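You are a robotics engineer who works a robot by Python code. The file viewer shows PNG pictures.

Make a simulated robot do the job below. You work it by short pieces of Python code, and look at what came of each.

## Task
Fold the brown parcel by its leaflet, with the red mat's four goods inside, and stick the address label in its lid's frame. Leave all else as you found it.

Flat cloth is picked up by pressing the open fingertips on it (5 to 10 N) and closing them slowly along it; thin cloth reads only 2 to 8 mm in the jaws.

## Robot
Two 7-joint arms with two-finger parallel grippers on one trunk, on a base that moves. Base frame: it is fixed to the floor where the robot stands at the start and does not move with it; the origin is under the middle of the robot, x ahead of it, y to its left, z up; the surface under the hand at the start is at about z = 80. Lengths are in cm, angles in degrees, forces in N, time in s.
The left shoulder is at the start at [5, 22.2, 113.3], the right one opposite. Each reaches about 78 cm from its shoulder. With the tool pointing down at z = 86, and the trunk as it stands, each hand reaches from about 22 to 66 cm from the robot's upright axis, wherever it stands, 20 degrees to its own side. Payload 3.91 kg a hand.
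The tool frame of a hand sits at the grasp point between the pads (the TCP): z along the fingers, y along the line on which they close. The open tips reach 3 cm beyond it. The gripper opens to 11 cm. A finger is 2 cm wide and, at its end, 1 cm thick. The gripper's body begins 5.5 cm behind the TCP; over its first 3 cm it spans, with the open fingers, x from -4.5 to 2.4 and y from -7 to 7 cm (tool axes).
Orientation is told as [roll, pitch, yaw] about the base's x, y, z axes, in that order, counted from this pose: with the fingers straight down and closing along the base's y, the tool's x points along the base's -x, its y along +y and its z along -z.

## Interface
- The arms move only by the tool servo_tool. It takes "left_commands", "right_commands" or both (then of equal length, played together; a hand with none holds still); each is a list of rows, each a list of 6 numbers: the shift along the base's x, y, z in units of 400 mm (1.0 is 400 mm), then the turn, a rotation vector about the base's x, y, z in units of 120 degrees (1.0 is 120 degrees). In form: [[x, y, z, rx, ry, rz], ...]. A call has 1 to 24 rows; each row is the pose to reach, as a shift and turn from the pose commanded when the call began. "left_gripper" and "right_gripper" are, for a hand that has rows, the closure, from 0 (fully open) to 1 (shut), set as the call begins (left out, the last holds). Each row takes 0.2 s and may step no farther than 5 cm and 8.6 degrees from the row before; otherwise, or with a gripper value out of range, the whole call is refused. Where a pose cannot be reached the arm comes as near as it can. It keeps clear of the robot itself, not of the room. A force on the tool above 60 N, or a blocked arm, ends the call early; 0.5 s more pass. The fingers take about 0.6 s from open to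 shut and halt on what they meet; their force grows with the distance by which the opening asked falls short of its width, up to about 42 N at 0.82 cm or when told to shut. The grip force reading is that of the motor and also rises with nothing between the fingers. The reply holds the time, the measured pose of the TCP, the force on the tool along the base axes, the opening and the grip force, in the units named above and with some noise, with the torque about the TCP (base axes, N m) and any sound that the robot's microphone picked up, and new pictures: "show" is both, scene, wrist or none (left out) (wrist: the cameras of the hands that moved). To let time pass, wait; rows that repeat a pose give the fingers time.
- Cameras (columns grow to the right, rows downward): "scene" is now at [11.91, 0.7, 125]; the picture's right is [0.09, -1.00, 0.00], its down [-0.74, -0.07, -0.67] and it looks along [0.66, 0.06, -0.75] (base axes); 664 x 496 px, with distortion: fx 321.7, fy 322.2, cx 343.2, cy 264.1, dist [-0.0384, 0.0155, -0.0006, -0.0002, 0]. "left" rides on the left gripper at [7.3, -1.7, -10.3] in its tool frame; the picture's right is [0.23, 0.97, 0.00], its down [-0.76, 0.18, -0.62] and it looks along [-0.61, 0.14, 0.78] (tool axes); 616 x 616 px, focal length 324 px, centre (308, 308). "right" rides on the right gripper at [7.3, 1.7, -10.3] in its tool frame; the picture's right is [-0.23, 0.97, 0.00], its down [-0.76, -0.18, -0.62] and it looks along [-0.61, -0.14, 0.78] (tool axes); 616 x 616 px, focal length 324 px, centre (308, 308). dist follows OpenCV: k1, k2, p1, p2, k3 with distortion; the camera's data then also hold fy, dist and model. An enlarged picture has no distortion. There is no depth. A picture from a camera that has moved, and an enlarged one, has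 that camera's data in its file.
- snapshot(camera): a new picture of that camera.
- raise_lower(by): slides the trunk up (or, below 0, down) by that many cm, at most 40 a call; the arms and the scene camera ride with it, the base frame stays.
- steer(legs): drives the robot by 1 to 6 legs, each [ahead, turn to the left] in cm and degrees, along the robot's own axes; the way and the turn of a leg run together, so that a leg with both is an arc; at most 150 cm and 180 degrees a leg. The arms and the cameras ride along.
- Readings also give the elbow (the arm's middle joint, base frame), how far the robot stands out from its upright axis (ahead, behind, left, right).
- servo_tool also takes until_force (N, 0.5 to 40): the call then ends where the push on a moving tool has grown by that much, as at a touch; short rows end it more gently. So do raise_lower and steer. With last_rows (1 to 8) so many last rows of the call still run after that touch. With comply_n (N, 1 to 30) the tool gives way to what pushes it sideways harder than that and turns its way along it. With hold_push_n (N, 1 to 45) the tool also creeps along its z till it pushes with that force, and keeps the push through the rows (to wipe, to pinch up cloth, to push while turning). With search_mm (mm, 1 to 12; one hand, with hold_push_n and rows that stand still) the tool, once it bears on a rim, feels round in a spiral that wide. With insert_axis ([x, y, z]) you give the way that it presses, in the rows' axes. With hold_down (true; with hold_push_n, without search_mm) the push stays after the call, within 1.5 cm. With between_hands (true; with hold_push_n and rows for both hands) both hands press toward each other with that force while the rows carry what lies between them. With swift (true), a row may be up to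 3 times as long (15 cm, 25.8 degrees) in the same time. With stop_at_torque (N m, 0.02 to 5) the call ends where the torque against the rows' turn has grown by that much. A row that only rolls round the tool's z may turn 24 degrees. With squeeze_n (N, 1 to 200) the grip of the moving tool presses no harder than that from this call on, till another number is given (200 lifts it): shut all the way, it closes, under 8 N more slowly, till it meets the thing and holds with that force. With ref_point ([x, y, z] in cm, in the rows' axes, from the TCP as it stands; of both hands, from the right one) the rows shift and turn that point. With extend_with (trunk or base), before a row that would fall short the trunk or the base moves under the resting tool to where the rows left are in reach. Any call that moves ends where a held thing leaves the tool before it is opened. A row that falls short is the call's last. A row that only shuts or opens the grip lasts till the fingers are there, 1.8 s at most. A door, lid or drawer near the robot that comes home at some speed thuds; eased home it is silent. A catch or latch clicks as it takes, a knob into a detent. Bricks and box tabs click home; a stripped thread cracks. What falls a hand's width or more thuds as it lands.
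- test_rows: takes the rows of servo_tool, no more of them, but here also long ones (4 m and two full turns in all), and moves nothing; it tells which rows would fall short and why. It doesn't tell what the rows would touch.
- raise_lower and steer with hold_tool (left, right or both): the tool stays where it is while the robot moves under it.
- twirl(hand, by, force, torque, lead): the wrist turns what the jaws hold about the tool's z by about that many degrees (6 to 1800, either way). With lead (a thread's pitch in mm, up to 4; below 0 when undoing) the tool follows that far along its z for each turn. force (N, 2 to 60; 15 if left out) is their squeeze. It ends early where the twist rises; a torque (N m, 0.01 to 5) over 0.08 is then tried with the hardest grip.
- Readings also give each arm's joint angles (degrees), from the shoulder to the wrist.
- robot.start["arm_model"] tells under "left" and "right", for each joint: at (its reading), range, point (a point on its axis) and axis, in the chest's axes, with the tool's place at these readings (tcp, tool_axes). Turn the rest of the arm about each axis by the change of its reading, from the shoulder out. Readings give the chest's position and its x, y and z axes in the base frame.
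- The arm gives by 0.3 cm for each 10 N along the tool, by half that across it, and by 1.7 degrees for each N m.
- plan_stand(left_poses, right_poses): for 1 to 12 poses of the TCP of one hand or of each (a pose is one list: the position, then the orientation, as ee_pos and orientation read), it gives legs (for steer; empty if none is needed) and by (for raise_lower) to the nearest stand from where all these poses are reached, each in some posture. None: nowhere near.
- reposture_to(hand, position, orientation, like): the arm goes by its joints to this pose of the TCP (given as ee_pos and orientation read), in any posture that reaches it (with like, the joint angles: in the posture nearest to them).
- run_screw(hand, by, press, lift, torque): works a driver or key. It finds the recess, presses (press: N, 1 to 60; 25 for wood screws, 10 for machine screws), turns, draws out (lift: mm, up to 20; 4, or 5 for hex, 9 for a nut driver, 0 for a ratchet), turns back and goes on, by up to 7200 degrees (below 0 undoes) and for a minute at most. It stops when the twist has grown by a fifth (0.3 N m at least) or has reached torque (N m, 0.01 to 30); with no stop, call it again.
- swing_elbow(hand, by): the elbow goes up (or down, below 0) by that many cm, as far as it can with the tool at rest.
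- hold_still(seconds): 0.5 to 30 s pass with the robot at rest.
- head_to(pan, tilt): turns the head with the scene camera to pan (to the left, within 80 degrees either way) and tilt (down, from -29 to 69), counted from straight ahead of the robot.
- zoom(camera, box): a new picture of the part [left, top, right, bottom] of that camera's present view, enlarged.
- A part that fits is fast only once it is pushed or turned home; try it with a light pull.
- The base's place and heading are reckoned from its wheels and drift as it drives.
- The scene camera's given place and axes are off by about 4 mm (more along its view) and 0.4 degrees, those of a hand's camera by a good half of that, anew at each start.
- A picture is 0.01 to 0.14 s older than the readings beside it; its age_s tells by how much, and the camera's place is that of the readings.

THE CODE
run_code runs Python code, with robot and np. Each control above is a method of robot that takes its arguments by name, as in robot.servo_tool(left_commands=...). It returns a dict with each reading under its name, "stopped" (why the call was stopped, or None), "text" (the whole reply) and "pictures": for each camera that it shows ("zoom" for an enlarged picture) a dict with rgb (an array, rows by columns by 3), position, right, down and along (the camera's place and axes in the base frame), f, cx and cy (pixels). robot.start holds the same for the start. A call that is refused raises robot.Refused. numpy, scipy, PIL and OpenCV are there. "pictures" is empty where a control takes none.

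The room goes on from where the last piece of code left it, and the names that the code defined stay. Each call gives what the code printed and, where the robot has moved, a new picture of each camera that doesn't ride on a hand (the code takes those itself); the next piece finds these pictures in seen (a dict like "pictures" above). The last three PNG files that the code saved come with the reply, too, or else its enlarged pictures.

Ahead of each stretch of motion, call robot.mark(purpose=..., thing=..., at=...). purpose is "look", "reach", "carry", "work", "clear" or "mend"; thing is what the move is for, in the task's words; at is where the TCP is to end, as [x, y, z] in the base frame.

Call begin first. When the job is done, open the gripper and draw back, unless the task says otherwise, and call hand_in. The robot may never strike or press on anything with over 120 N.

Request:
begin()

```text
The code runs in /workdir/runs/start0.
t: 0.0
left_ee_pos: [45.0, 11.8, 103.59]
left_orientation: [-0.1, 0.0, 0.0]
left_wrist_force: [0.6, 0.4, -0.4]
left_moment: [0.0, 0.0, -0.01]
left_gripper_width: 11.02
left_grasp_force: 0.1
left_joint angles: [98.6, 32.3, -84.0, 95.4, -81.6, 99.8, -115.9]
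left_elbow: [30.87, 36.64, 117.4]
right_ee_pos: [38.95, -28.26, 107.21]
right_orientation: [0.1, 0.1, -0.1]
right_wrist_force: [0.1, 0.0, 0.5]
right_moment: [0.01, -0.03, 0.04]
right_gripper_width: 11.0
right_grasp_force: 0.2
right_joint angles: [94.0, 62.0, -69.4, 110.1, -79.3, 111.8, -129.3]
right_elbow: [20.29, -47.8, 115.12]
trunk travel left (down, up): [-37.5, 10.7]
robot x, y, heading: [-0.16, 0.35, 0.2]
stands out: [49.6, 29.3, 42.8, 54.5]
chest position: [0.04, 0.02, 113.29]
chest axes: [[1.0, 0.0, 0.0], [0.0, 1.0, 0.0], [0.0, 0.0, 1.0]]
head pan, tilt: [5.1, 48.3]
at 0 s; pictures: scene
```

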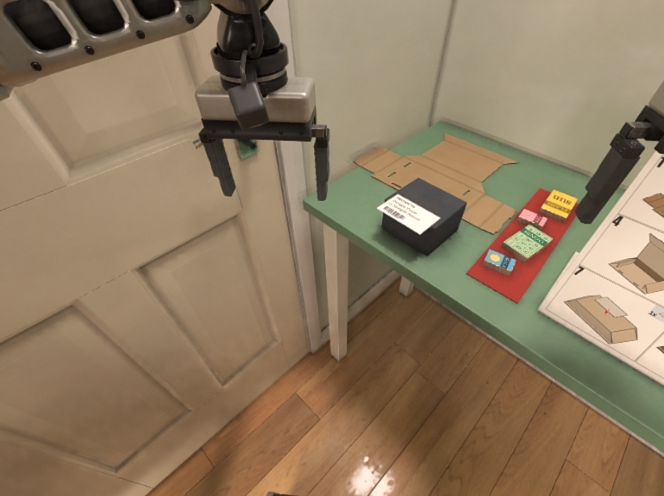

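```python
print(robot.start.keys())
print(robot.start['text'] if 'text' in robot.start else '')
print(robot.start['arm_model'])
from PIL import Image
def save(p,name):
    Image.fromarray(np.asarray(p['rgb']).astype('uint8')).save(name)
def info(p):
    return {k:(np.round(v,4).tolist() if not isinstance(v,str) else v) for k,v in p.items() if k!='rgb'}
for c in ['left','right']:
    r=robot.snapshot(camera=c)
    p=r['pictures'][c]; save(p,c+'.png'); print(info(p))
r=robot.zoom(camera='scene',box=[340,110,600,310]); p=r['pictures']['zoom']; save(p,'z.png'); print(info(p),p['rgb'].shape)
print(info(robot.start['pictures']['scene']))
```

```text
dict_keys(['stopped', 'text', 't', 'left_ee_pos', 'left_orientation', 'left_wrist_force', 'left_moment', 'left_gripper_width', 'left_grasp_force', 'left_joint angles', 'left_elbow', 'right_ee_pos', 'right_orientation', 'right_wrist_force', 'right_moment', 'right_gripper_width', 'right_grasp_force', 'right_joint angles', 'right_elbow', 'trunk travel left (down, up)', 'robot x, y, heading', 'stands out', 'chest position', 'chest axes', 'head pan, tilt', 'pictures', 'arm_model'])
t: 0.0
left_ee_pos: [45.0, 11.8, 103.59]
left_orientation: [-0.1, 0.0, 0.0]
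left_wrist_force: [0.6, 0.4, -0.4]
left_moment: [0.0, 0.0, -0.01]
left_gripper_width: 11.02
left_grasp_force: 0.1
left_joint angles: [98.6, 32.3, -84.0, 95.4, -81.6, 99.8, -115.9]
left_elbow: [30.87, 36.64, 117.4]
right_ee_pos: [38.95, -28.26, 107.21]
right_orientation: [0.1, 0.1, -0.1]
right_wrist_force: [0.1, 0.0, 0.5]
right_moment: [0.01, -0.03, 0.04]
right_gripper_width: 11.0
right_grasp_force: 0.2
right_joint angles: [94.0, 62.0, -69.4, 110.1, -79.3, 111.8, -129.3]
right_elbow: [20.29, -47.8, 115.12]
trunk travel left (down, up): [-37.5, 10.7]
robot x, y, heading: [-0.16, 0.35, 0.2]
stands out: [49.6, 29.3, 42.8, 54.5]
chest position: [0.04, 0.02, 113.29]
chest axes: [[1.0, 0.0, 0.0], [0.0, 1.0, 0.0], [0.0, 0.0, 1.0]]
head pan, tilt: [5.1, 48.3]
{'left': {'at': [98.62, 32.34, -83.98, 95.36, -81.62, 99.8, -115.88], 'range': [[-66.0, 170.0], [-23.0, 147.0], [-147.0, 147.0], [2.0, 144.0], [-164.0, 164.0], [-115.0, 115.0], [-172.0, 172.0]], 'point': [[5.0, 15.78, 0.0], [5.0, 22.22, 0.0], [12.46, 27.0, 1.13], [30.88, 36.46, 4.13], [36.6, 29.2, 5.99], [45.02, 11.84, 9.34], [45.02, 11.84, 3.84]], 'axis': [[0.0, -1.0, 0.0], [-0.1498, 0.0, 0.9887], [-0.8353, -0.535, -0.1266], [0.2044, -0.0885, -0.9749], [-0.43, 0.8865, -0.1707], [0.8998, 0.4364, -0.0005], [0.0002, 0.0006, 1.0]], 'slides': [False, False, False, False, False, False, False], 'tcp': [45.02, 11.83, -9.66], 'tool_axes': [[-1.0, 0.0, 0.0002], [0.0, 1.0, -0.0006], [-0.0002, -0.0006, -1.0]]}, 'right': {'at': [94.0, 61.99, -69.38, 110.15, -79.33, 111.84, -129.33], 'range': [[-66.0, 170.0], [-23.0, 147.0], [-147.0, 147.0], [2.0, 144.0], [-164.0, 164.0], [-115.0, 115.0], [-172.0, 172.0]], 'point': [[5.0, -15.78, 0.0], [5.0, -22.22, 0.0], [9.18, -30.11, 0.29], [20.54, -47.62, 1.79], [27.41, -42.37, 5.57], [38.95, -28.33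, 12.87], [38.95, -28.33, 7.37]], 'axis': [[0.0, -1.0, 0.0], [0.0698, 0.0, -0.9976], [0.4685, -0.8828, 0.0328], [-0.3754, -0.1654, 0.912], [0.5894, 0.7168, 0.3726], [-0.7724, 0.6351, 0.0002], [0.0002, 0.0006, -1.0]], 'slides': [False, False, False, False, False, False, False], 'tcp': [38.95, -28.32, -6.13], 'tool_axes': [[-1.0, 0.0016, -0.0002], [0.0016, 1.0, 0.0006], [0.0002, 0.0006, -1.0]]}}
{'position': [37.83, 10.13, 113.88], 'right': [-0.2292, 0.9734, -0.0006], 'down': [0.7612, 0.1796, 0.6232], 'along': [0.6067, 0.1424, -0.7821], 'f': 323.7, 'cx': 308.0, 'cy': 308.0, 'age_s': 0.024}
{'position': [31.75, -26.6, 117.43], 'right': [0.2287, 0.9735, -0.0008], 'down': [0.7615, -0.1784, 0.6231], 'along': [0.6064, -0.1431, -0.7821], 'f': 323.7, 'cx': 308.0, 'cy': 308.0, 'age_s': 0.016}
{'position': [11.91, 0.7, 125.0], 'right': [0.0886, -0.9961, 0.0], 'down': [-0.7437, -0.0662, -0.6652], 'along': [0.6626, 0.0589, -0.7467], 'f': 785.5, 'cx': 15.3, 'cy': 383.4, 'age_s': 0.025} (498, 664, 3)
{'position': [11.91, 0.7, 125.0], 'right': [0.0886, -0.9961, 0.0], 'down': [-0.7437, -0.0662, -0.6652], 'along': [0.6626, 0.0589, -0.7467], 'f': 321.7, 'cx': 343.2, 'cy': 264.1, 'fy': 322.2, 'dist': [-0.0384, 0.0155, -0.0006, -0.0002, 0.0], 'model': 'radial', 'age_s': 0.025}
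at 0 s; pictures: left.png, right.png, z.png
```

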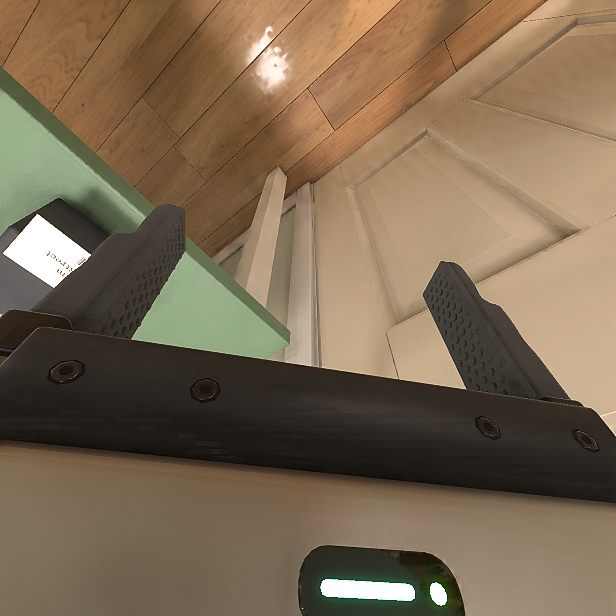

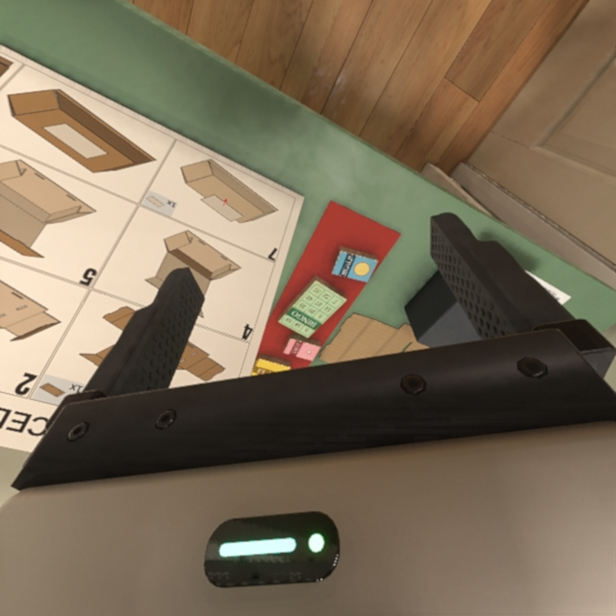

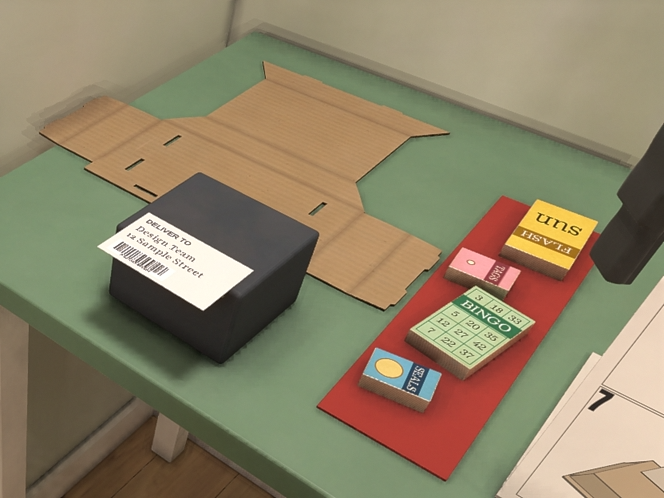

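```python
robot.mark(purpose='look',thing='leaflet',at=[38.95,-28.26,107.21])
r=robot.head_to(pan=-45,tilt=48); print(r['text']); save(r['pictures']['scene'],'s.png'); print(info(r['pictures']['scene']))
```

```text
t: 1.6
left_ee_pos: [45.0, 11.8, 103.59]
left_orientation: [-0.1, 0.0, 0.0]
left_wrist_force: [-0.2, -0.4, -0.2]
left_moment: [0.01, -0.04, -0.01]
left_gripper_width: 11.02
left_grasp_force: 0.2
left_joint angles: [98.6, 32.3, -84.0, 95.4, -81.6, 99.8, -115.9]
left_elbow: [30.87, 36.64, 117.4]
right_ee_pos: [38.95, -28.26, 107.21]
right_orientation: [0.1, 0.1, -0.1]
right_wrist_force: [0.2, 0.5, 0.6]
right_moment: [-0.01, 0.0, 0.0]
right_gripper_width: 11.0
right_grasp_force: 0.0
right_joint angles: [94.0, 62.0, -69.4, 110.1, -79.3, 111.8, -129.3]
right_elbow: [20.29, -47.8, 115.12]
trunk travel left (down, up): [-37.5, 10.7]
robot x, y, heading: [-0.16, 0.35, 0.2]
stands out: [49.6, 29.3, 42.8, 54.5]
chest position: [0.04, 0.02, 113.29]
chest axes: [[1.0, 0.0, 0.0], [0.0, 1.0, 0.0], [0.0, 0.0, 1.0]]
head pan, tilt: [-45.0, 48.1]
{'position': [9.63, -5.63, 125.03], 'right': [-0.7074, -0.7069, 0.0], 'down': [-0.5258, 0.5262, -0.6683], 'along': [0.4724, -0.4727, -0.7439], 'f': 321.7, 'cx': 343.2, 'cy': 264.1, 'fy': 322.2, 'dist': [-0.0384, 0.0155, -0.0006, -0.0002, 0.0], 'model': 'radial', 'age_s': 0.042}
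at 2 s; pictures: scene, s.png
```

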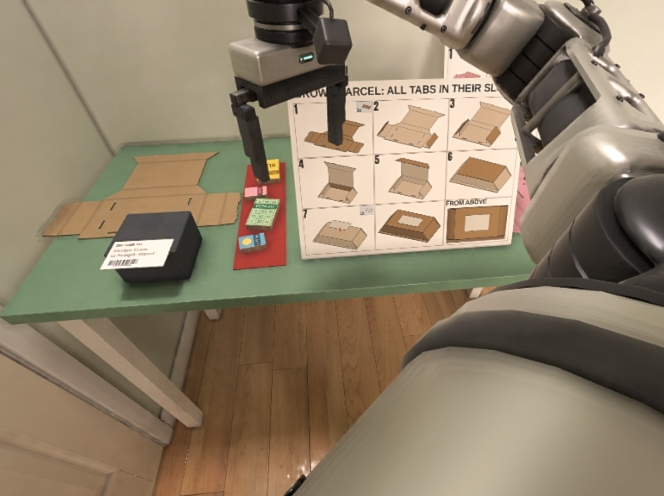

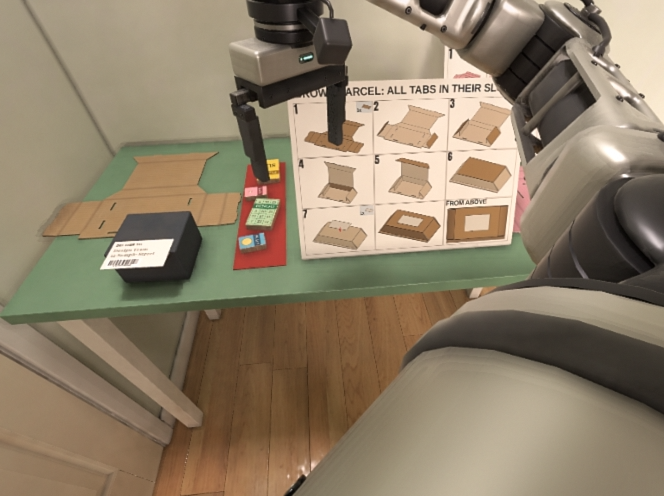

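```python
def zoom(box,name,cam='scene'):
    r=robot.zoom(camera=cam,box=list(box)); p=r['pictures']['zoom']; save(p,name); return p
zoom([285,75,530,260],'z0.png')
zoom([290,95,400,165],'z1.png')
zoom([370,90,520,165],'z2.png')
```

```text
at 2 s; pictures: z0.png, z1.png, z2.png
```

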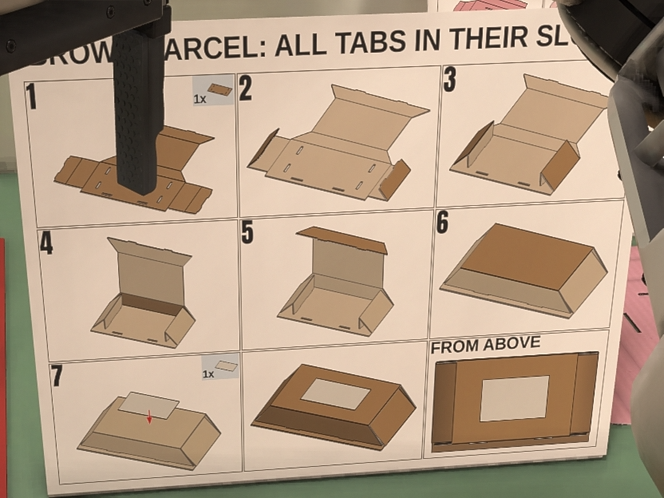

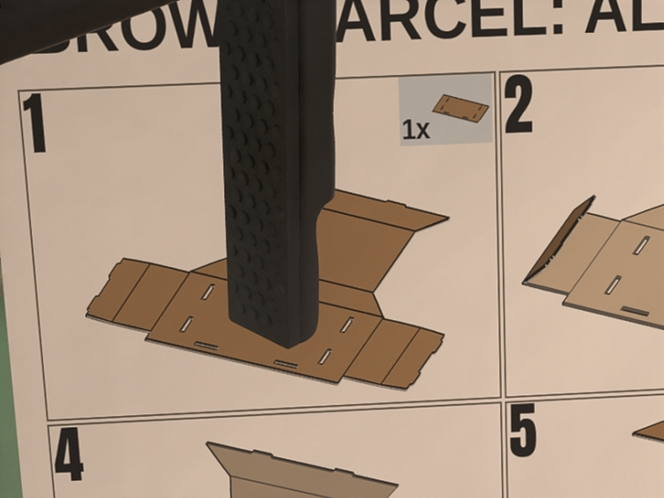

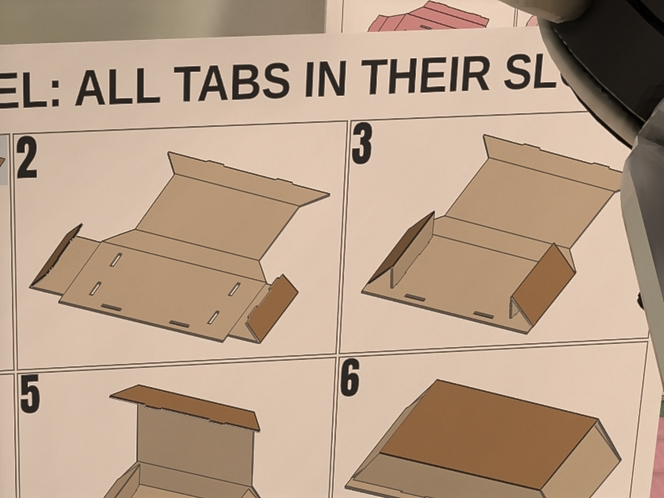

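```python
zoom([375,97,450,153],'z0.png')
zoom([445,97,520,153],'z1.png')
zoom([300,150,375,206],'z2.png')
```

```text
at 2 s; pictures: z0.png, z1.png, z2.png
```

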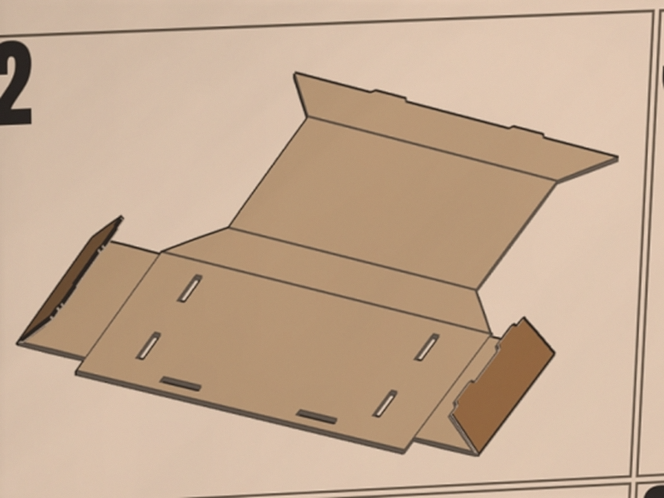

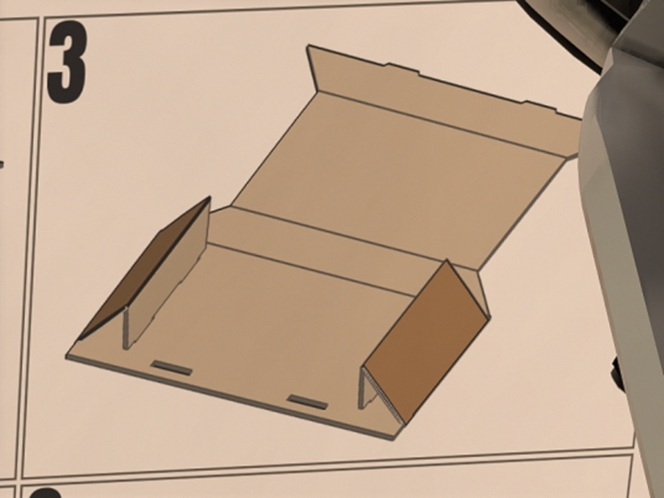

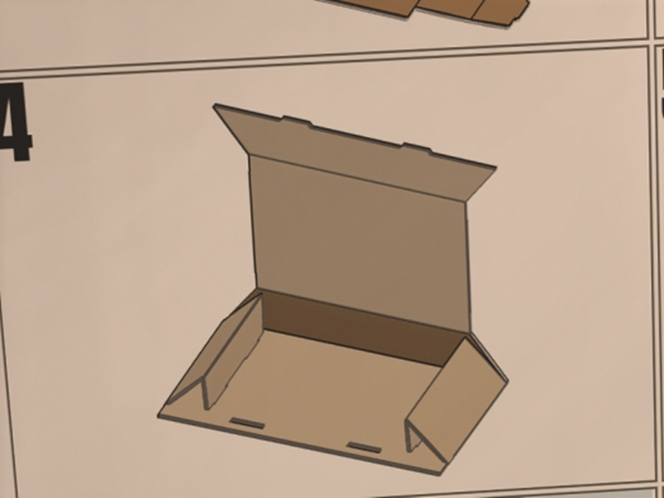

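```python
zoom([373,148,448,204],'z0.png')
zoom([443,145,518,201],'z1.png')
zoom([370,195,520,255],'z2.png')
```

```text
at 2 s; pictures: z0.png, z1.png, z2.png
```

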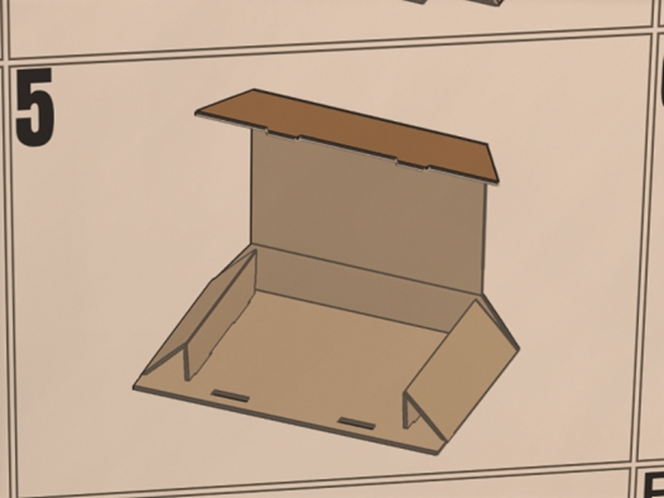

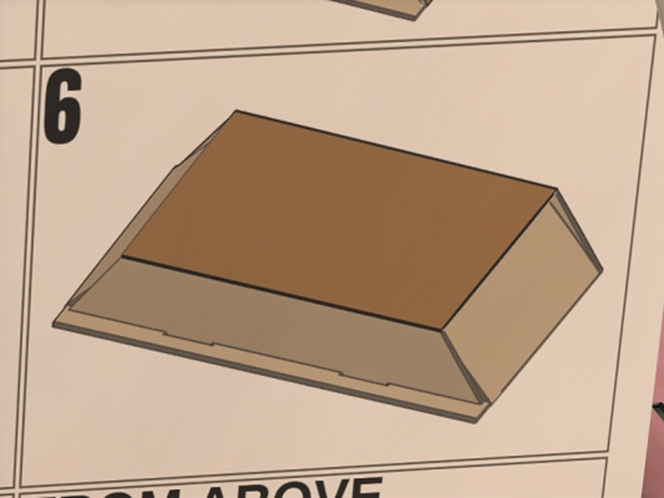

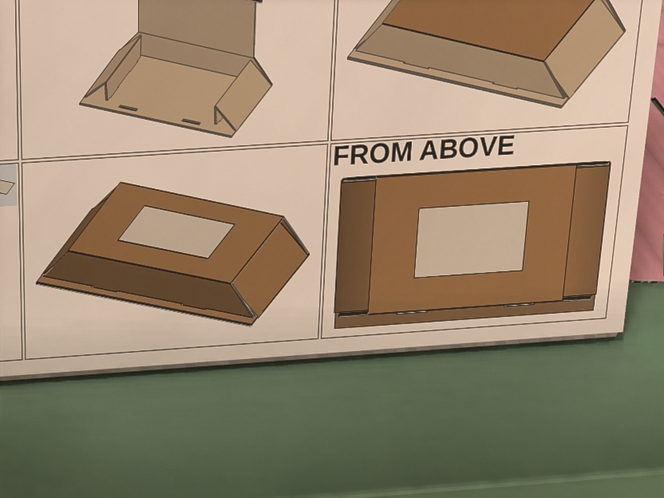

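```python
zA=zoom([30,130,300,300],'z0.png')
zB=zoom([35,170,155,260],'z1.png')
zC=zoom([135,140,255,230],'z2.png')
```

```text
at 2 s; pictures: z0.png, z1.png, z2.png
```

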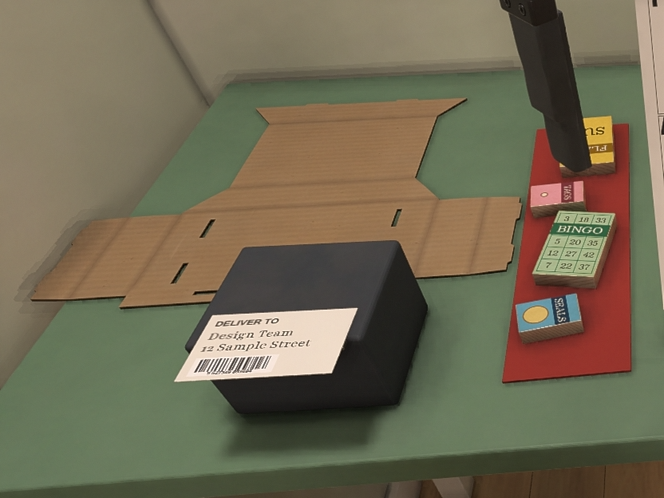

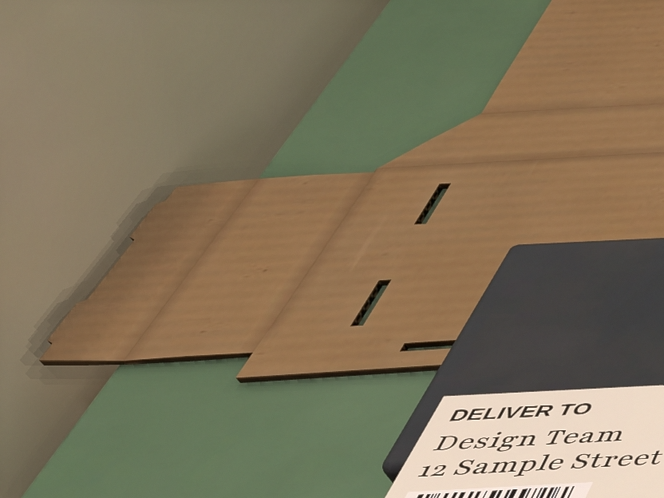

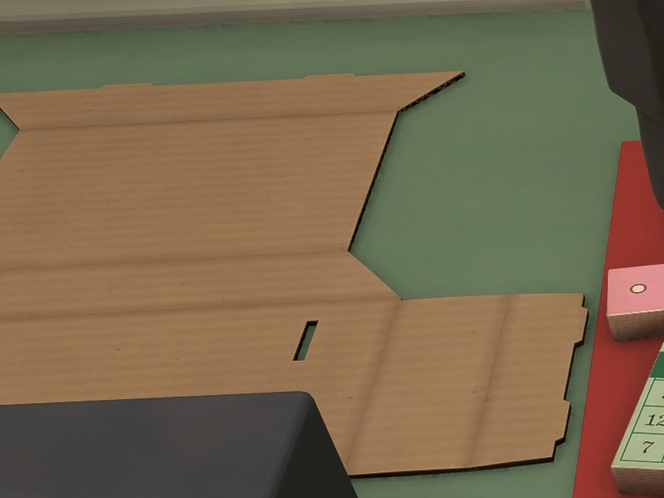

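```python
import cv2
def cam(p):
    R=np.array([p['right'],p['down'],p['along']],float)
    return np.array(p['position'],float),R
def ray(p,u,v):
    C,R=cam(p)
    fx=p['f']; fy=p.get('fy',fx)
    if 'dist' in p:
        K=np.array([[fx,0,p['cx']],[0,fy,p['cy']],[0,0,1]])
        x,y=cv2.undistortPoints(np.array([[[u,v]]],float),K,np.array(p['dist'],float))[0,0]
    else: x,y=(u-p['cx'])/fx,(v-p['cy'])/fy
    d=R.T@np.array([x,y,1.]); return C,d/np.linalg.norm(d)
def onz(p,u,v,z):
    C,d=ray(p,u,v); return C+d*(z-C[2])/d[2]
def proj(p,P):
    C,R=cam(p); P=np.asarray(P,float); Q=(P-C)@R.T
    x=Q[...,0]/Q[...,2]; y=Q[...,1]/Q[...,2]
    if 'dist' in p:
        k1,k2,p1,p2,k3=p['dist']; r2=x*x+y*y; s=1+k1*r2+k2*r2**2+k3*r2**3
        x,y=x*s+2*p1*x*y+p2*(r2+2*x*x), y*s+p1*(r2+2*y*y)+2*p2*x*y
    return np.stack([p['f']*x+p['cx'],p.get('fy',p['f'])*y+p['cy']],-1)
def tri(*obs):
    A=np.zeros((3,3));b=np.zeros(3);rs=[]
    for p,u,v in obs:
        C,d=ray(p,u,v); M=np.eye(3)-np.outer(d,d); A+=M;b+=M@C; rs.append((C,M))
    X=np.linalg.solve(A,b); return X,[round(float(np.linalg.norm(M@(X-C))),2) for C,M in rs]
S0=robot.start['pictures']['scene']; S1=robot.snapshot(camera='scene')['pictures']['scene']
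R0=robot.snapshot(camera='right')['pictures']['right']; L0=robot.snapshot(camera='left')['pictures']['left']
Z0=dict(position=[11.91, 0.7, 125.0],right=[0.0886, -0.9961, 0.0],down=[-0.7437, -0.0662, -0.6652],along=[0.6626, 0.0589, -0.7467],f=785.5,cx=15.3,cy=383.4)
print('mat near-left',tri((Z0,317,406),(zA,502,382),(R0,400,233)))
print('mat near-right',tri((Z0,446,480),(zA,631,372),(R0,331,201)))
print('table corner',tri((S0,304,197),(S1,1,318),(L0,290,333)))
print('label far right',tri((Z0,254,261),(zA,357,308)))
print('label near left',tri((Z0,97,246),(zA,175,381)))
print('label far left',tri((Z0,147,212),(zA,212,315),(L0,37,213)))
print('label near right',tri((Z0,207,309),(zA,331,373),(R0,571,296)))
print('block far left',tri((Z0,198,172),(zA,245,247)))
print('block far right',tri((Z0,319,230),(zA,398,241)))
```

```text
mat near-left (array([ 52.73916133, -19.11895559,  78.64290917]), [0.12, 0.21, 0.28])
mat near-right (array([ 46.4760462 , -27.0711415 ,  78.66587194]), [0.11, 0.1, 0.2])
table corner (array([67.55086121, 14.19447658, 82.25148105]), [0.66, 0.5, 0.52])
label far right (array([ 61.20980415, -13.60334354,  85.30610327]), [0.26, 0.26])
label near left (array([62.83689901, -1.42189717, 85.07425193]), [0.09, 0.09])
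label far left (array([49.38864994, -4.16767612, 97.10183187]), [1.06, 1.56, 1.66])
label near right (array([51.27442192, -8.3317058 , 91.66199375]), [1.72, 1.91, 3.6])
block far left (array([ 75.56597387, -10.48043891,  84.21799087]), [0.11, 0.11])
block far right (array([ 66.47488936, -19.6012262 ,  84.9965654 ]), [0.03, 0.03])
at 2 s; pictures: none, as the robot has not moved
```

```python
from PIL import ImageDraw
def topview(p,z,c,ang,w,h,s,name=None,grid=5):
    # frame: origin c, 'ahead' axis at angle ang; picture up=ahead, left=left; w,h in cm
    a=np.radians(ang); ex=np.array([np.cos(a),np.sin(a),0]); ey=np.array([-np.sin(a),np.cos(a),0])
    W,H=int(w*s),int(h*s); uu,vv=np.meshgrid(np.arange(W),np.arange(H))
    X=(H/2-vv)/s; Y=(W/2-uu)/s
    P=np.array([c[0],c[1],z])+X[...,None]*ex+Y[...,None]*ey
    m=proj(p,P).astype('float32')
    im=cv2.remap(np.asarray(p['rgb']).astype('uint8'),m[...,0],m[...,1],cv2.INTER_CUBIC)
    I=Image.fromarray(im); d=ImageDraw.Draw(I,'RGBA')
    if grid:
        for g in np.arange(-200,200,grid):
            v=H/2-g*s; u=W/2-g*s
            if 0<=v<H: d.line([(0,v),(W,v)],fill=(255,255,255,60)); d.text((2,v),'%g'%g,fill=(255,255,0))
            if 0<=u<W: d.line([(u,0),(u,H)],fill=(255,255,255,60)); d.text((u+1,2),'%g'%g,fill=(255,255,0))
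    if name: I.save(name)
    return I
topview(S1,79,(0,0),0,260,260,4,'t0.png',grid=10)
topview(Z0|{'rgb':robot.start['pictures']['scene']['rgb']} if False else S0,79,(70,-20),-38,90,80,10,'t1.png')
topview(S1,79,(70,-20),-38,90,80,10,'t2.png')
```

```text
at 2 s; pictures: t0.png, t1.png, t2.png
```

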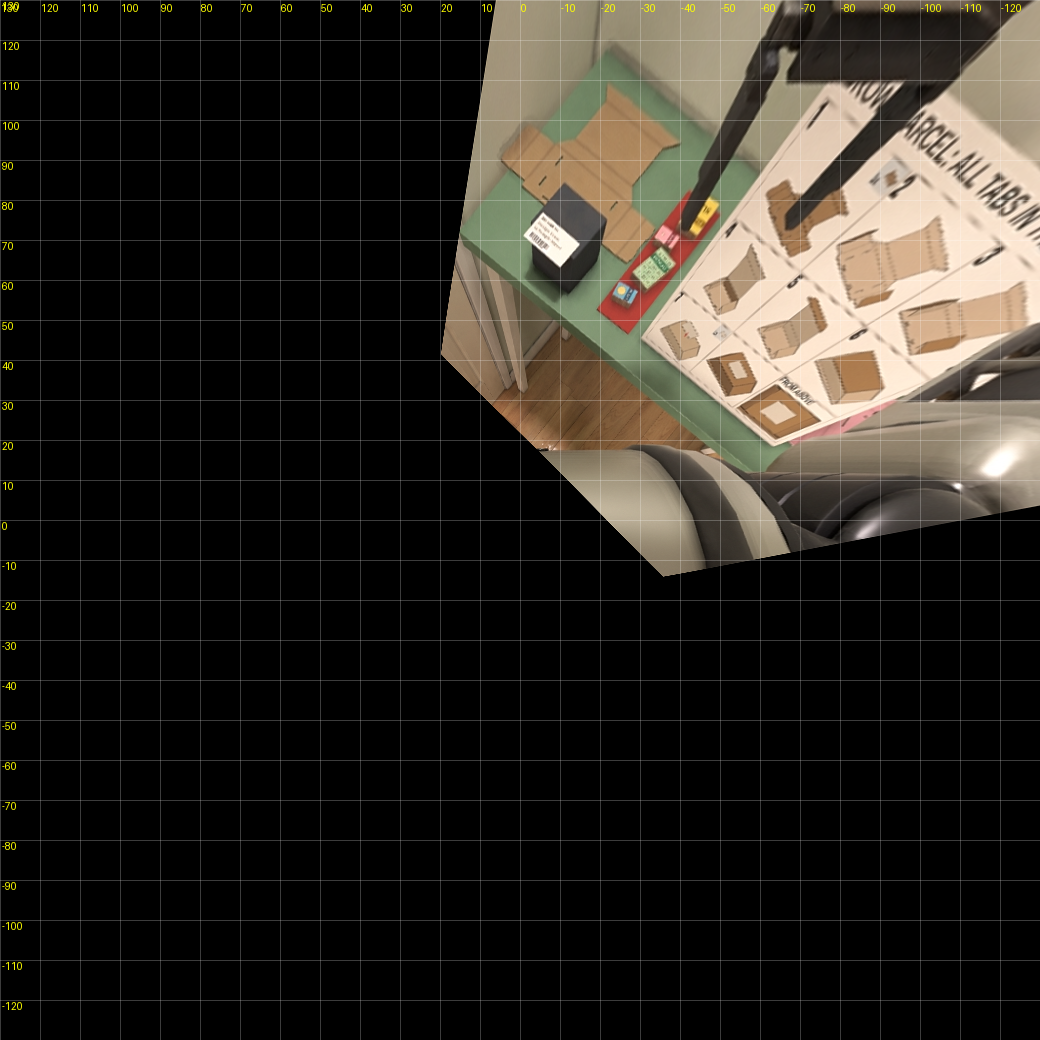

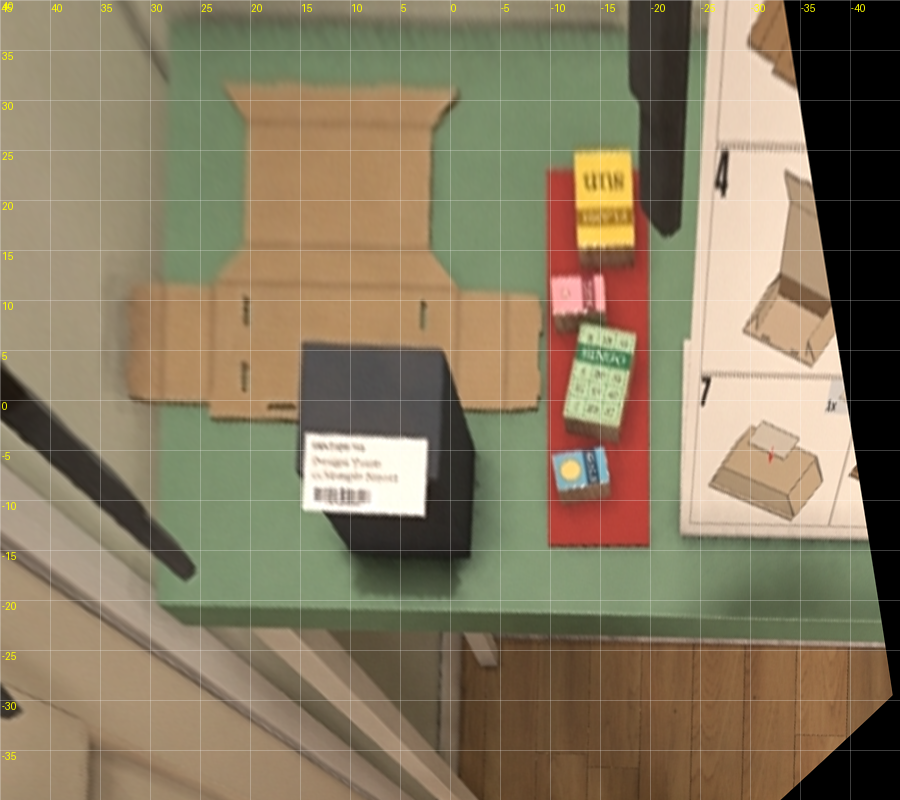

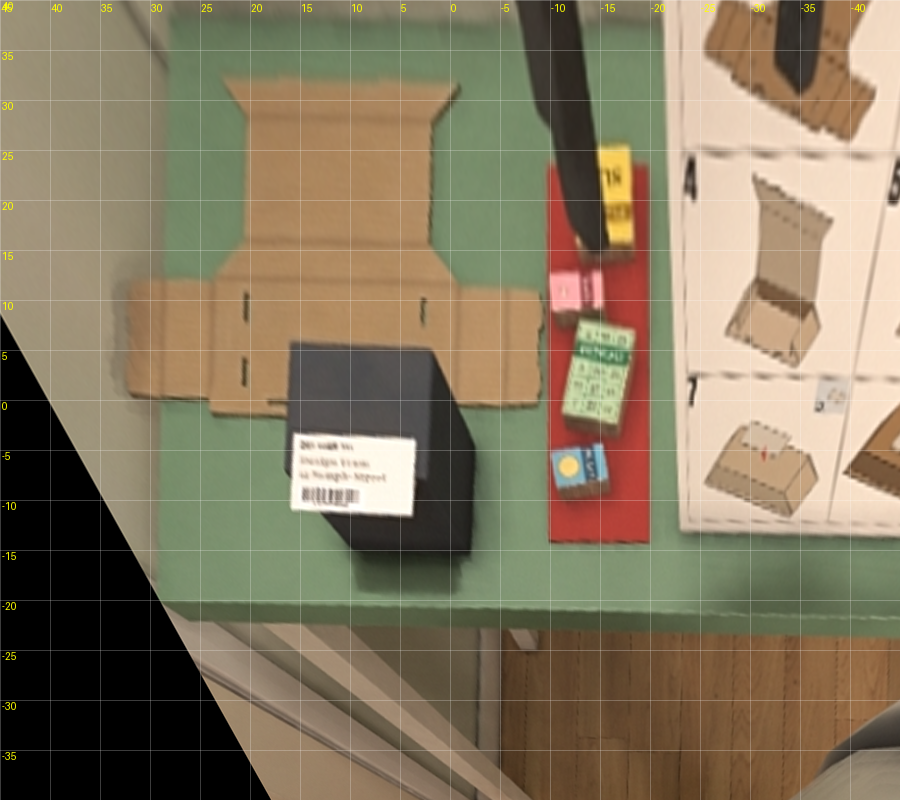

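```python
A0=np.radians(-39.0); O=np.array([70,-20,0.])
def Rz(a): a=np.radians(a); return np.array([[np.cos(a),-np.sin(a),0],[np.sin(a),np.cos(a),0],[0,0,1]])
def toT(P,ang=-39.0): return (np.asarray(P,float)-O)@Rz(ang)
for n,(u,v) in dict(door1=(150,495),door2=(310,352),base1=(318,350),base2=(398,280),leg=(338,360),leg2=(406,295),back1=(500,345),back2=(660,455)).items():
    print(n,toT(onz(S0,u,v,0)).round(1))
for n,(u,v) in dict(e1=(2,318),e2=(300,293),e3=(530,270),bl=(122,145),br=(285,137)).items():
    print(n,toT(onz(S1,u,v,79)).round(1))
print('robot',toT([-0.16,0.35,0]))
zoom([150,60,450,285],'z0.png')
topview(S0,0,(70,-20),-39,220,220,4,'t1.png',grid=10)
zoom([430,30,600,290],'z1.png')
```

```text
door1 [-92.9  32.5   0. ]
door2 [-23.3  32.7  -0. ]
base1 [-20.4  30.9   0. ]
base2 [33.2 30.   0. ]
leg [-17.7  21.7   0. ]
leg2 [28.6 21.5  0. ]
back1 [ 35.3 -23.6   0. ]
back2 [ 34.6 -83.3  -0. ]
e1 [-21.1  28.   79. ]
e2 [-20.9 -22.8  79. ]
e3 [-20.1 -66.6  79. ]
bl [38.9 28.9 79. ]
br [ 38.  -19.1  79. ]
robot [-67.33123061 -28.33819832   0.        ]
at 2 s; pictures: z0.png, t1.png, z1.png
```

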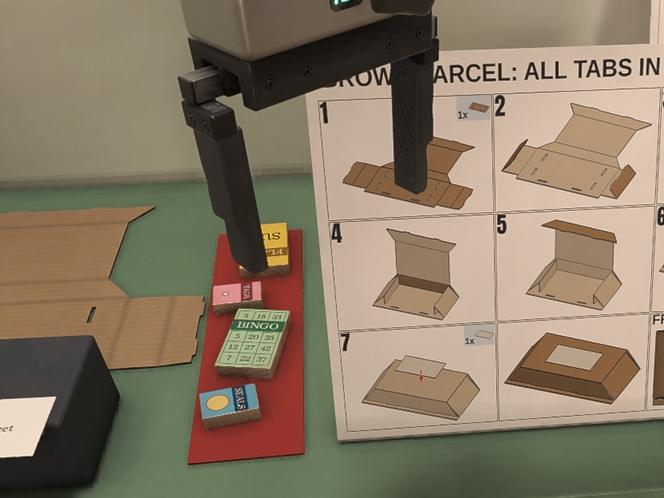

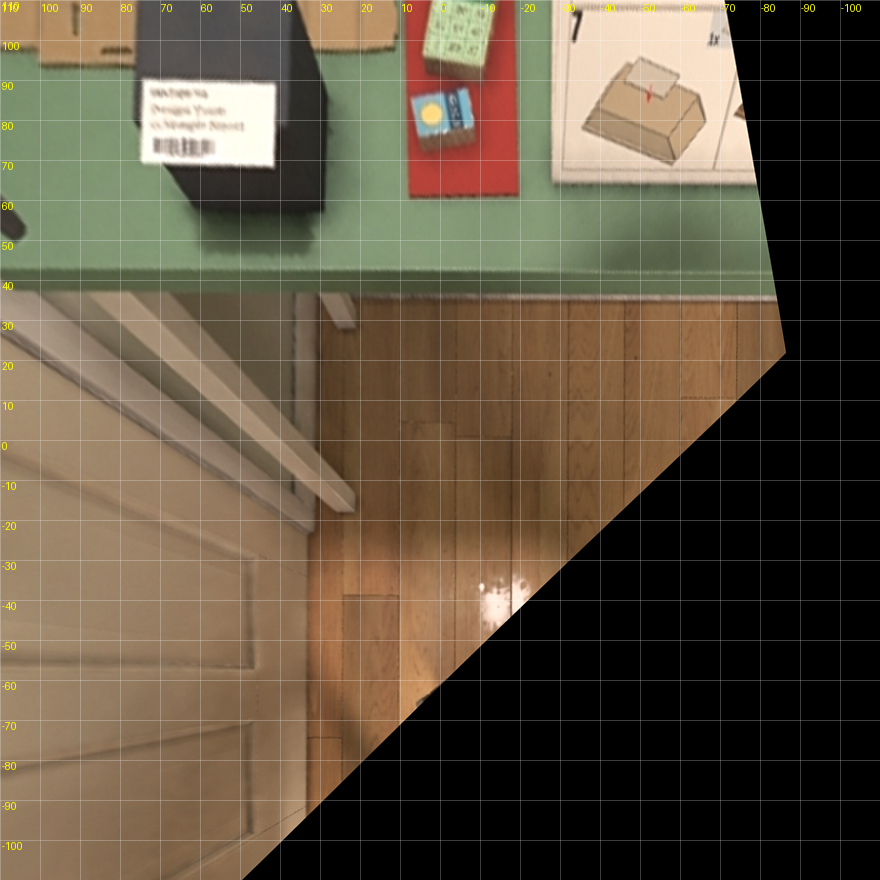

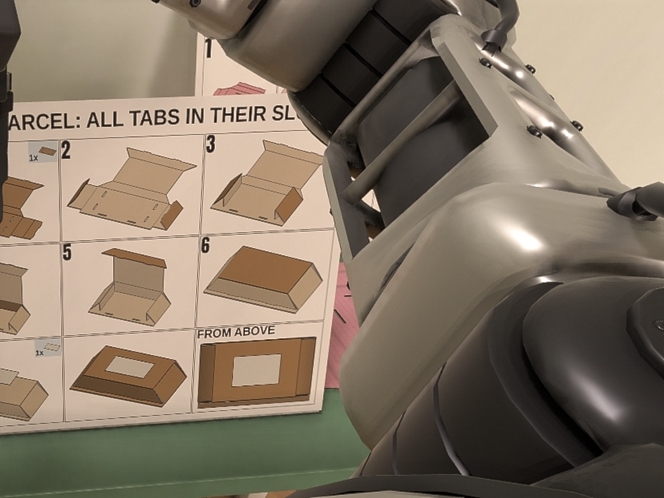

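```python
robot.mark(purpose='look',thing='way to the table',at=[45,11.8,103.6])
r=robot.head_to(pan=0,tilt=69); S2=r['pictures']['scene']; print(info(S2))
topview(S2,0,(20,0),0,160,160,5,'t1.png',grid=10)
```

```text
{'position': [9.64, -0.01, 122.55], 'right': [-0.0009, -1.0, 0.0], 'down': [-0.9319, 0.0008, -0.3628], 'along': [0.3628, -0.0003, -0.9319], 'f': 321.7, 'cx': 343.2, 'cy': 264.1, 'fy': 322.2, 'dist': [-0.0384, 0.0155, -0.0006, -0.0002, 0.0], 'model': 'radial', 'age_s': 0.031}
at 3 s; pictures: scene, t1.png
```

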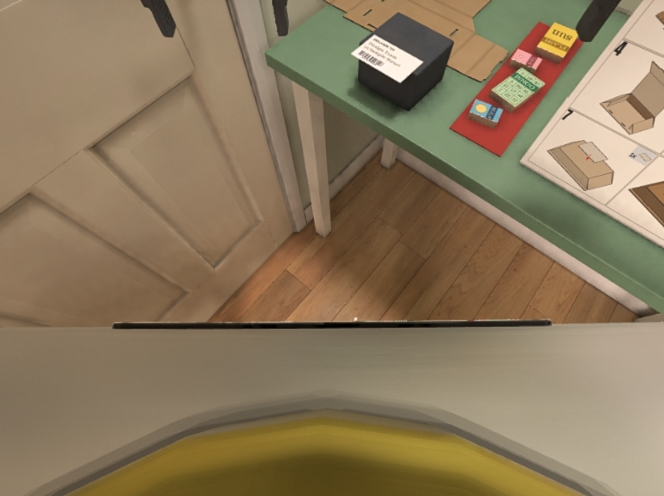

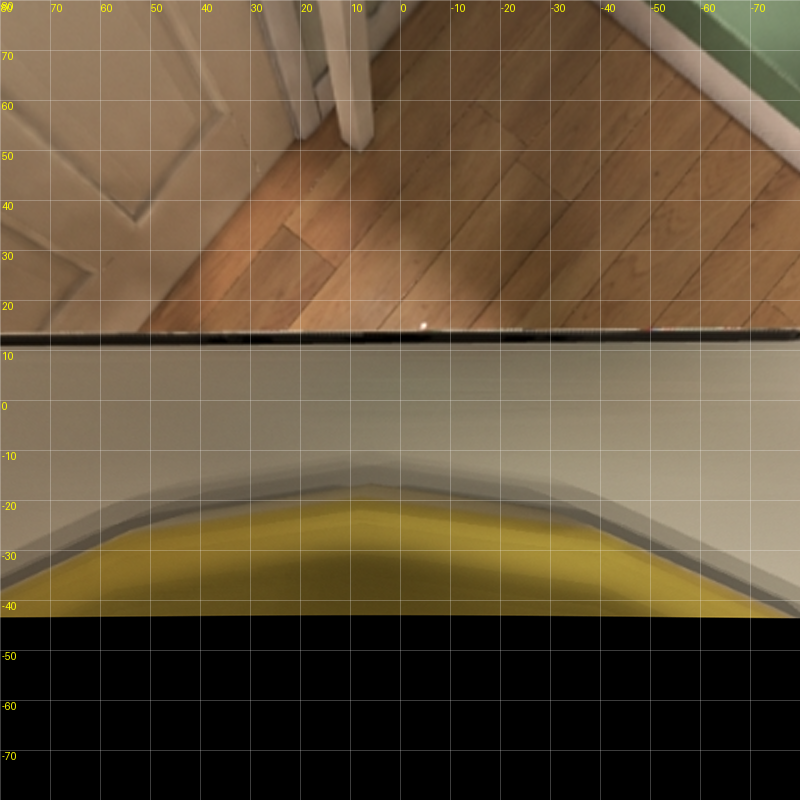

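```python
from scipy.spatial.transform import Rotation as Rot
from scipy.optimize import least_squares
AM=robot.start['arm_model']
R_DOWN=np.diag([-1.,1,-1])
def fk(h,q):
    m=AM[h]; R=np.eye(3); t=np.zeros(3); pts=[]
    for i in range(7):
        a=np.array(m['axis'][i]); a=a/np.linalg.norm(a); p=np.array(m['point'][i])
        pts.append(R@p+t)
        Ri=Rot.from_rotvec(a*np.radians(q[i]-m['at'][i])).as_matrix()
        t=t+R@(p-Ri@p); R=R@Ri
    return R@np.array(m['tcp'])+t, R@np.array(m['tool_axes']).T, np.array(pts)
def ik(h,P,Rm,q0,elb=None,w=0.02):
    lo,hi=np.array(AM[h]['range']).T
    def f(q):
        p,R,pts=fk(h,q)
        e=[p-P,Rot.from_matrix(R@Rm.T).as_rotvec()*30]
        e.append(w*(pts[3]-elb) if elb is not None else 0.002*(q-q0))
        return np.concatenate(e)
    s=least_squares(f,np.clip(q0,lo+1.1,hi-1.1),bounds=(lo+1,hi-1))
    p,R,pts=fk(h,s.x)
    return s.x,np.linalg.norm(p-P),np.degrees(Rot.from_matrix(R@Rm.T).magnitude()),pts
def ori(roll,pitch,yaw): return Rot.from_euler('xyz',[roll,pitch,yaw],degrees=True).as_matrix()@R_DOWN
qs={h:np.array(AM[h]['at']) for h in AM}
def evalstand(x,y,hd,zc,poses):
    C=np.array([x,y,zc]); Rb=Rz(hd)
    for h,P,o in poses:
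        out=[]
        for elb in (None,np.array([15,(22 if h=='left' else -22),-30.])):
            q,e,ea,pts=ik(h,Rb.T@(np.array(P)-C),Rb.T@ori(*o),qs[h],elb)
            out.append('err %.1f/%.0f elbow %s q %s'%(e,ea,(Rb@pts[3]+C).round(0),q.round(0)))
        print(h,P,o,'|',' || '.join(out))
poses=[('left',(5,16,82.5),(0,0,0)),('left',(5,22,82.5),(0,0,90)),('left',(5,22,82.5),(0,0,-90)),('left',(22,18,82),(0,-30,0)),('right',(5,-6,82.5),(0,0,0)),('right',(5,8,82.5),(0,0,0)),('right',(18,-15,82.5),(0,0,90)),('right',(5,12,82.5),(0,0,90)),('right',(30,5,82),(0,-35,0))]
for st in [(-40,-8,0,113),(-40,-6,15,113)]:
    print(st); evalstand(*st,poses)
```

```text
(-40, -8, 0, 113)
left (5, 16, 82.5) (0, 0, 0) | err 0.0/0 elbow [-15.  36. 109.] q [  79.   50.  -96.   97.  -99.   76. -131.] || err 0.0/0 elbow [-19.  27.  91.] q [  32.   28.  -24.   97. -141.  114. -152.]
left (5, 22, 82.5) (0, 0, 90) | err 0.0/0 elbow [-18.  38. 109.] q [ 76.  57. -93.  95. -99.  76. -51.] || err 0.0/0 elbow [-21.  29.  91.] q [  28.   31.  -16.   95. -142.  114.  -72.]
left (5, 22, 82.5) (0, 0, -90) | err 7.9/20 elbow [-12.  33. 118.] q [ 107.   41. -146.  117. -121.   48. -171.] || err 7.9/20 elbow [-12.  33. 118.] q [ 107.   41. -146.  117. -121.   48. -171.]
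left (22, 18, 82) (0, -30, 0) | err 0.0/0 elbow [-11.  32. 107.] q [  77.   39.  -97.   72. -117.   49. -135.] || err 0.0/0 elbow [-15.  22.  92.] q [  39.   16.  -15.   72. -162.   77. -171.]
right (5, -6, 82.5) (0, 0, 0) | err 0.0/0 elbow [ -7. -32. 104.] q [  72.    8.  -88.   78. -107.   86. -110.] || err 0.0/0 elbow [-15. -24.  92.] q [  39.  -10.  -37.   78. -162.  114. -137.]
right (5, 8, 82.5) (0, 0, 0) | err 0.3/0 elbow [ -9. -17. 106.] q [  74.  -22.  -90.   42. -104.   83. -115.] || err 0.3/0 elbow [ -9. -17. 105.] q [  72.  -22.  -87.   42. -108.   84. -116.]
right (18, -15, 82.5) (0, 0, 90) | err 7.6/22 elbow [ -6. -31. 120.] q [ 107.    4. -146.   90.  -96.   33. -171.] || err 7.6/22 elbow [ -6. -31. 120.] q [ 107.    4. -146.   90.  -96.   33. -171.]
right (5, 12, 82.5) (0, 0, 90) | err 5.9/14 elbow [ -8. -18. 113.] q [  91.  -21. -116.   67.  -90.   62. -171.] || err 5.9/14 elbow [ -8. -18. 112.] q [  91.  -21. -116.   67.  -90.   62. -171.]
right (30, 5, 82) (0, -35, 0) | err 6.6/6 elbow [ -9. -17. 105.] q [  73.  -22.  -90.   18. -130.   47. -126.] || err 6.6/6 elbow [ -9. -17. 105.] q [  73.  -22.  -90.   18. -130.   47. -126.]
(-40, -6, 15, 113)
left (5, 16, 82.5) (0, 0, 0) | err 0.0/0 elbow [-17.  34. 108.] q [  79.   24.  -96.   80.  -98.   78. -137.] || err 0.0/0 elbow [-21.  23.  91.] q [  40.    3.  -29.   80. -157.  114. -164.]
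left (5, 22, 82.5) (0, 0, 90) | err 0.0/0 elbow [-19.  36. 107.] q [ 77.  31. -92.  79. -99.  80. -55.] || err 0.0/0 elbow [-22.  25.  91.] q [  40.    7.  -22.   79. -159.  114.  -82.]
left (5, 22, 82.5) (0, 0, -90) | err 7.5/21 elbow [-16.  31. 121.] q [ 109.   17. -146.  109. -117.   37. -171.] || err 7.5/21 elbow [-16.  31. 121.] q [ 109.   17. -146.  109. -117.   37. -171.]
left (22, 18, 82) (0, -30, 0) | err 0.0/0 elbow [-14.  27. 106.] q [  77.    9.  -98.   47. -108.   47. -149.] || err 0.0/0 elbow [-16.  21.  97.] q [  54.   -2.  -31.   47. -161.   67. -171.]
right (5, -6, 82.5) (0, 0, 0) | err 0.0/0 elbow [ -2. -34. 104.] q [  69.   33.  -84.   98. -108.   87. -100.] || err 0.0/0 elbow [ -9. -29.  91.] q [  38.   18.  -41.   98. -141.  114. -119.]
right (5, 8, 82.5) (0, 0, 0) | err 0.0/0 elbow [ -2. -20. 104.] q [  73.    6.  -87.   72. -107.   86.  -99.] || err 0.0/0 elbow [-11. -14.  93.] q [  42.  -11.  -35.   72. -163.  112. -125.]
right (18, -15, 82.5) (0, 0, 90) | err 6.3/18 elbow [ -1. -32. 120.] q [ 108.   27. -146.  100. -101.   40. -171.] || err 6.3/18 elbow [ -1. -32. 120.] q [ 108.   27. -146.  100. -101.   40. -171.]
right (5, 12, 82.5) (0, 0, 90) | err 3.2/8 elbow [ -1. -16. 113.] q [  91.   -1. -114.   77.  -90.   65. -171.] || err 3.2/8 elbow [ -1. -16. 112.] q [  91.   -1. -114.   77.  -90.   66. -171.]
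right (30, 5, 82) (0, -35, 0) | err 0.8/1 elbow [ -5. -11. 105.] q [  75.  -13. -100.    8. -113.   48. -130.] || err 0.8/1 elbow [ -5. -11. 105.] q [  76.  -14. -127.    7.  -85.   46. -130.]
at 3 s; pictures: none, as the robot has not moved
```

```python
for n,(u,v) in dict(bl=(302,260),br=(512,245),tl=(286,86)).items():
    C,d=ray(S1,u,v); Ct=toT(C); dt=d@Rz(-39)
    print(n,toT(onz(S1,u,v,79.5)).round(1), 'at Y=-22.8:',(Ct+dt*(-22.8-Ct[1])/dt[1]).round(1))
# left edge seen in S0, S2 and R0
for p,pts in ((S0,[(538,311),(600,232),(655,160)]),(S2,[(520,164),(640,2)]),(R0,[(305,196),(252,375)])):
    for u,v in pts:
        C,d=ray(p,u,v); Ct=toT(C); dt=d@Rz(-39); print((Ct+dt*(-22.8-Ct[1])/dt[1]).round(1))
# board plane fit from its rectangle
obs=[(302,260),(512,245),(286,86)]
def f(x):
    X0,Y0,yaw,tilt,W,H=x; R=Rz(yaw); o=np.array([X0,Y0,79.6]); ey=R@[0,-1,0]; up=R@[np.cos(np.radians(tilt)),0,np.sin(np.radians(tilt))]
    W2=lambda P:(Rz(-39)@P+O)
    e=[proj(S1,W2(o))-obs[0],proj(S1,W2(o+W*ey))-obs[1],proj(S1,W2(o+H*up))-obs[2],proj(S0,W2(o))-(538,311)]
    a=proj(S0,W2(o+0.3*H*up)); b=proj(S0,W2(o+0.6*H*up)); t=(b-a)/np.linalg.norm(b-a); q=np.array([655,160])-a
    e.append([t[0]*q[1]-t[1]*q[0]])
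    return np.concatenate(e)
s=least_squares(f,[-13,-23,0,40,44,40]); print(s.x.round(1),s.fun.round(1))
```

```text
bl [-13.4 -23.3  79.5] at Y=-22.8: [ -6.9 -22.8  72.5]
br [-13.7 -65.7  79.5] at Y=-22.8: [-60.3 -22.8 129.7]
tl [ 78.7 -18.8  79.5] at Y=-22.8: [ 11.9 -22.8 102.1]
[-23.1 -22.8  89.1]
[-21.3 -22.8 102.2]
[-18.4 -22.8 109.4]
[-45.  -22.8 108.8]
[-32.3 -22.8 110.9]
[-11.3 -22.8  73.1]
[  1.5 -22.8  94.8]
[-13.6 -23.5  -0.5  68.6  42.1  29.5] [ 0.9  0.4  0.   0.6 -0.5  0.1  1.  -0.4  0.6]
at 3 s; pictures: none, as the robot has not moved
```

```python
def W2(P): return np.asarray(P,float)@Rz(-39).T+O
def overlay(p,lines,name,sc=1.5):
    I=Image.fromarray(np.asarray(p['rgb']).astype('uint8')); I=I.resize((int(I.width*sc),int(I.height*sc)),Image.LANCZOS); d=ImageDraw.Draw(I)
    for L in lines:
        L=np.array(L,float); pts=np.concatenate([np.linspace(a,b,10) for a,b in zip(L[:-1],L[1:])]) if len(L)>1 else L
        uv=(proj(p,pts)+0.5)*sc
        if len(L)>1: d.line([tuple(x) for x in uv],fill=(0,255,255),width=1)
        else: u,v=uv[0]; d.ellipse([u-2,v-2,u+2,v+2],outline=(255,0,255))
    I.save(name)
X0,Y0,yaw,tilt,W,H=s.x; R=Rz(yaw); o=np.array([X0,Y0,79.6]); ey=R@[0,-1,0]; up=R@[np.cos(np.radians(tilt)),0,np.sin(np.radians(tilt))]
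board=W2([o,o+W*ey,o+W*ey+H*up,o+H*up,o]); print(toT(board).round(1))
overlay(R0,[board],'o1.png'); overlay(S2,[board],'o2.png')
```

```text
[[-13.6 -23.5  79.6]
 [-14.  -65.6  79.6]
 [ -3.2 -65.7 107.1]
 [ -2.9 -23.6 107.1]
 [-13.6 -23.5  79.6]]
at 3 s; pictures: o1.png, o2.png
```

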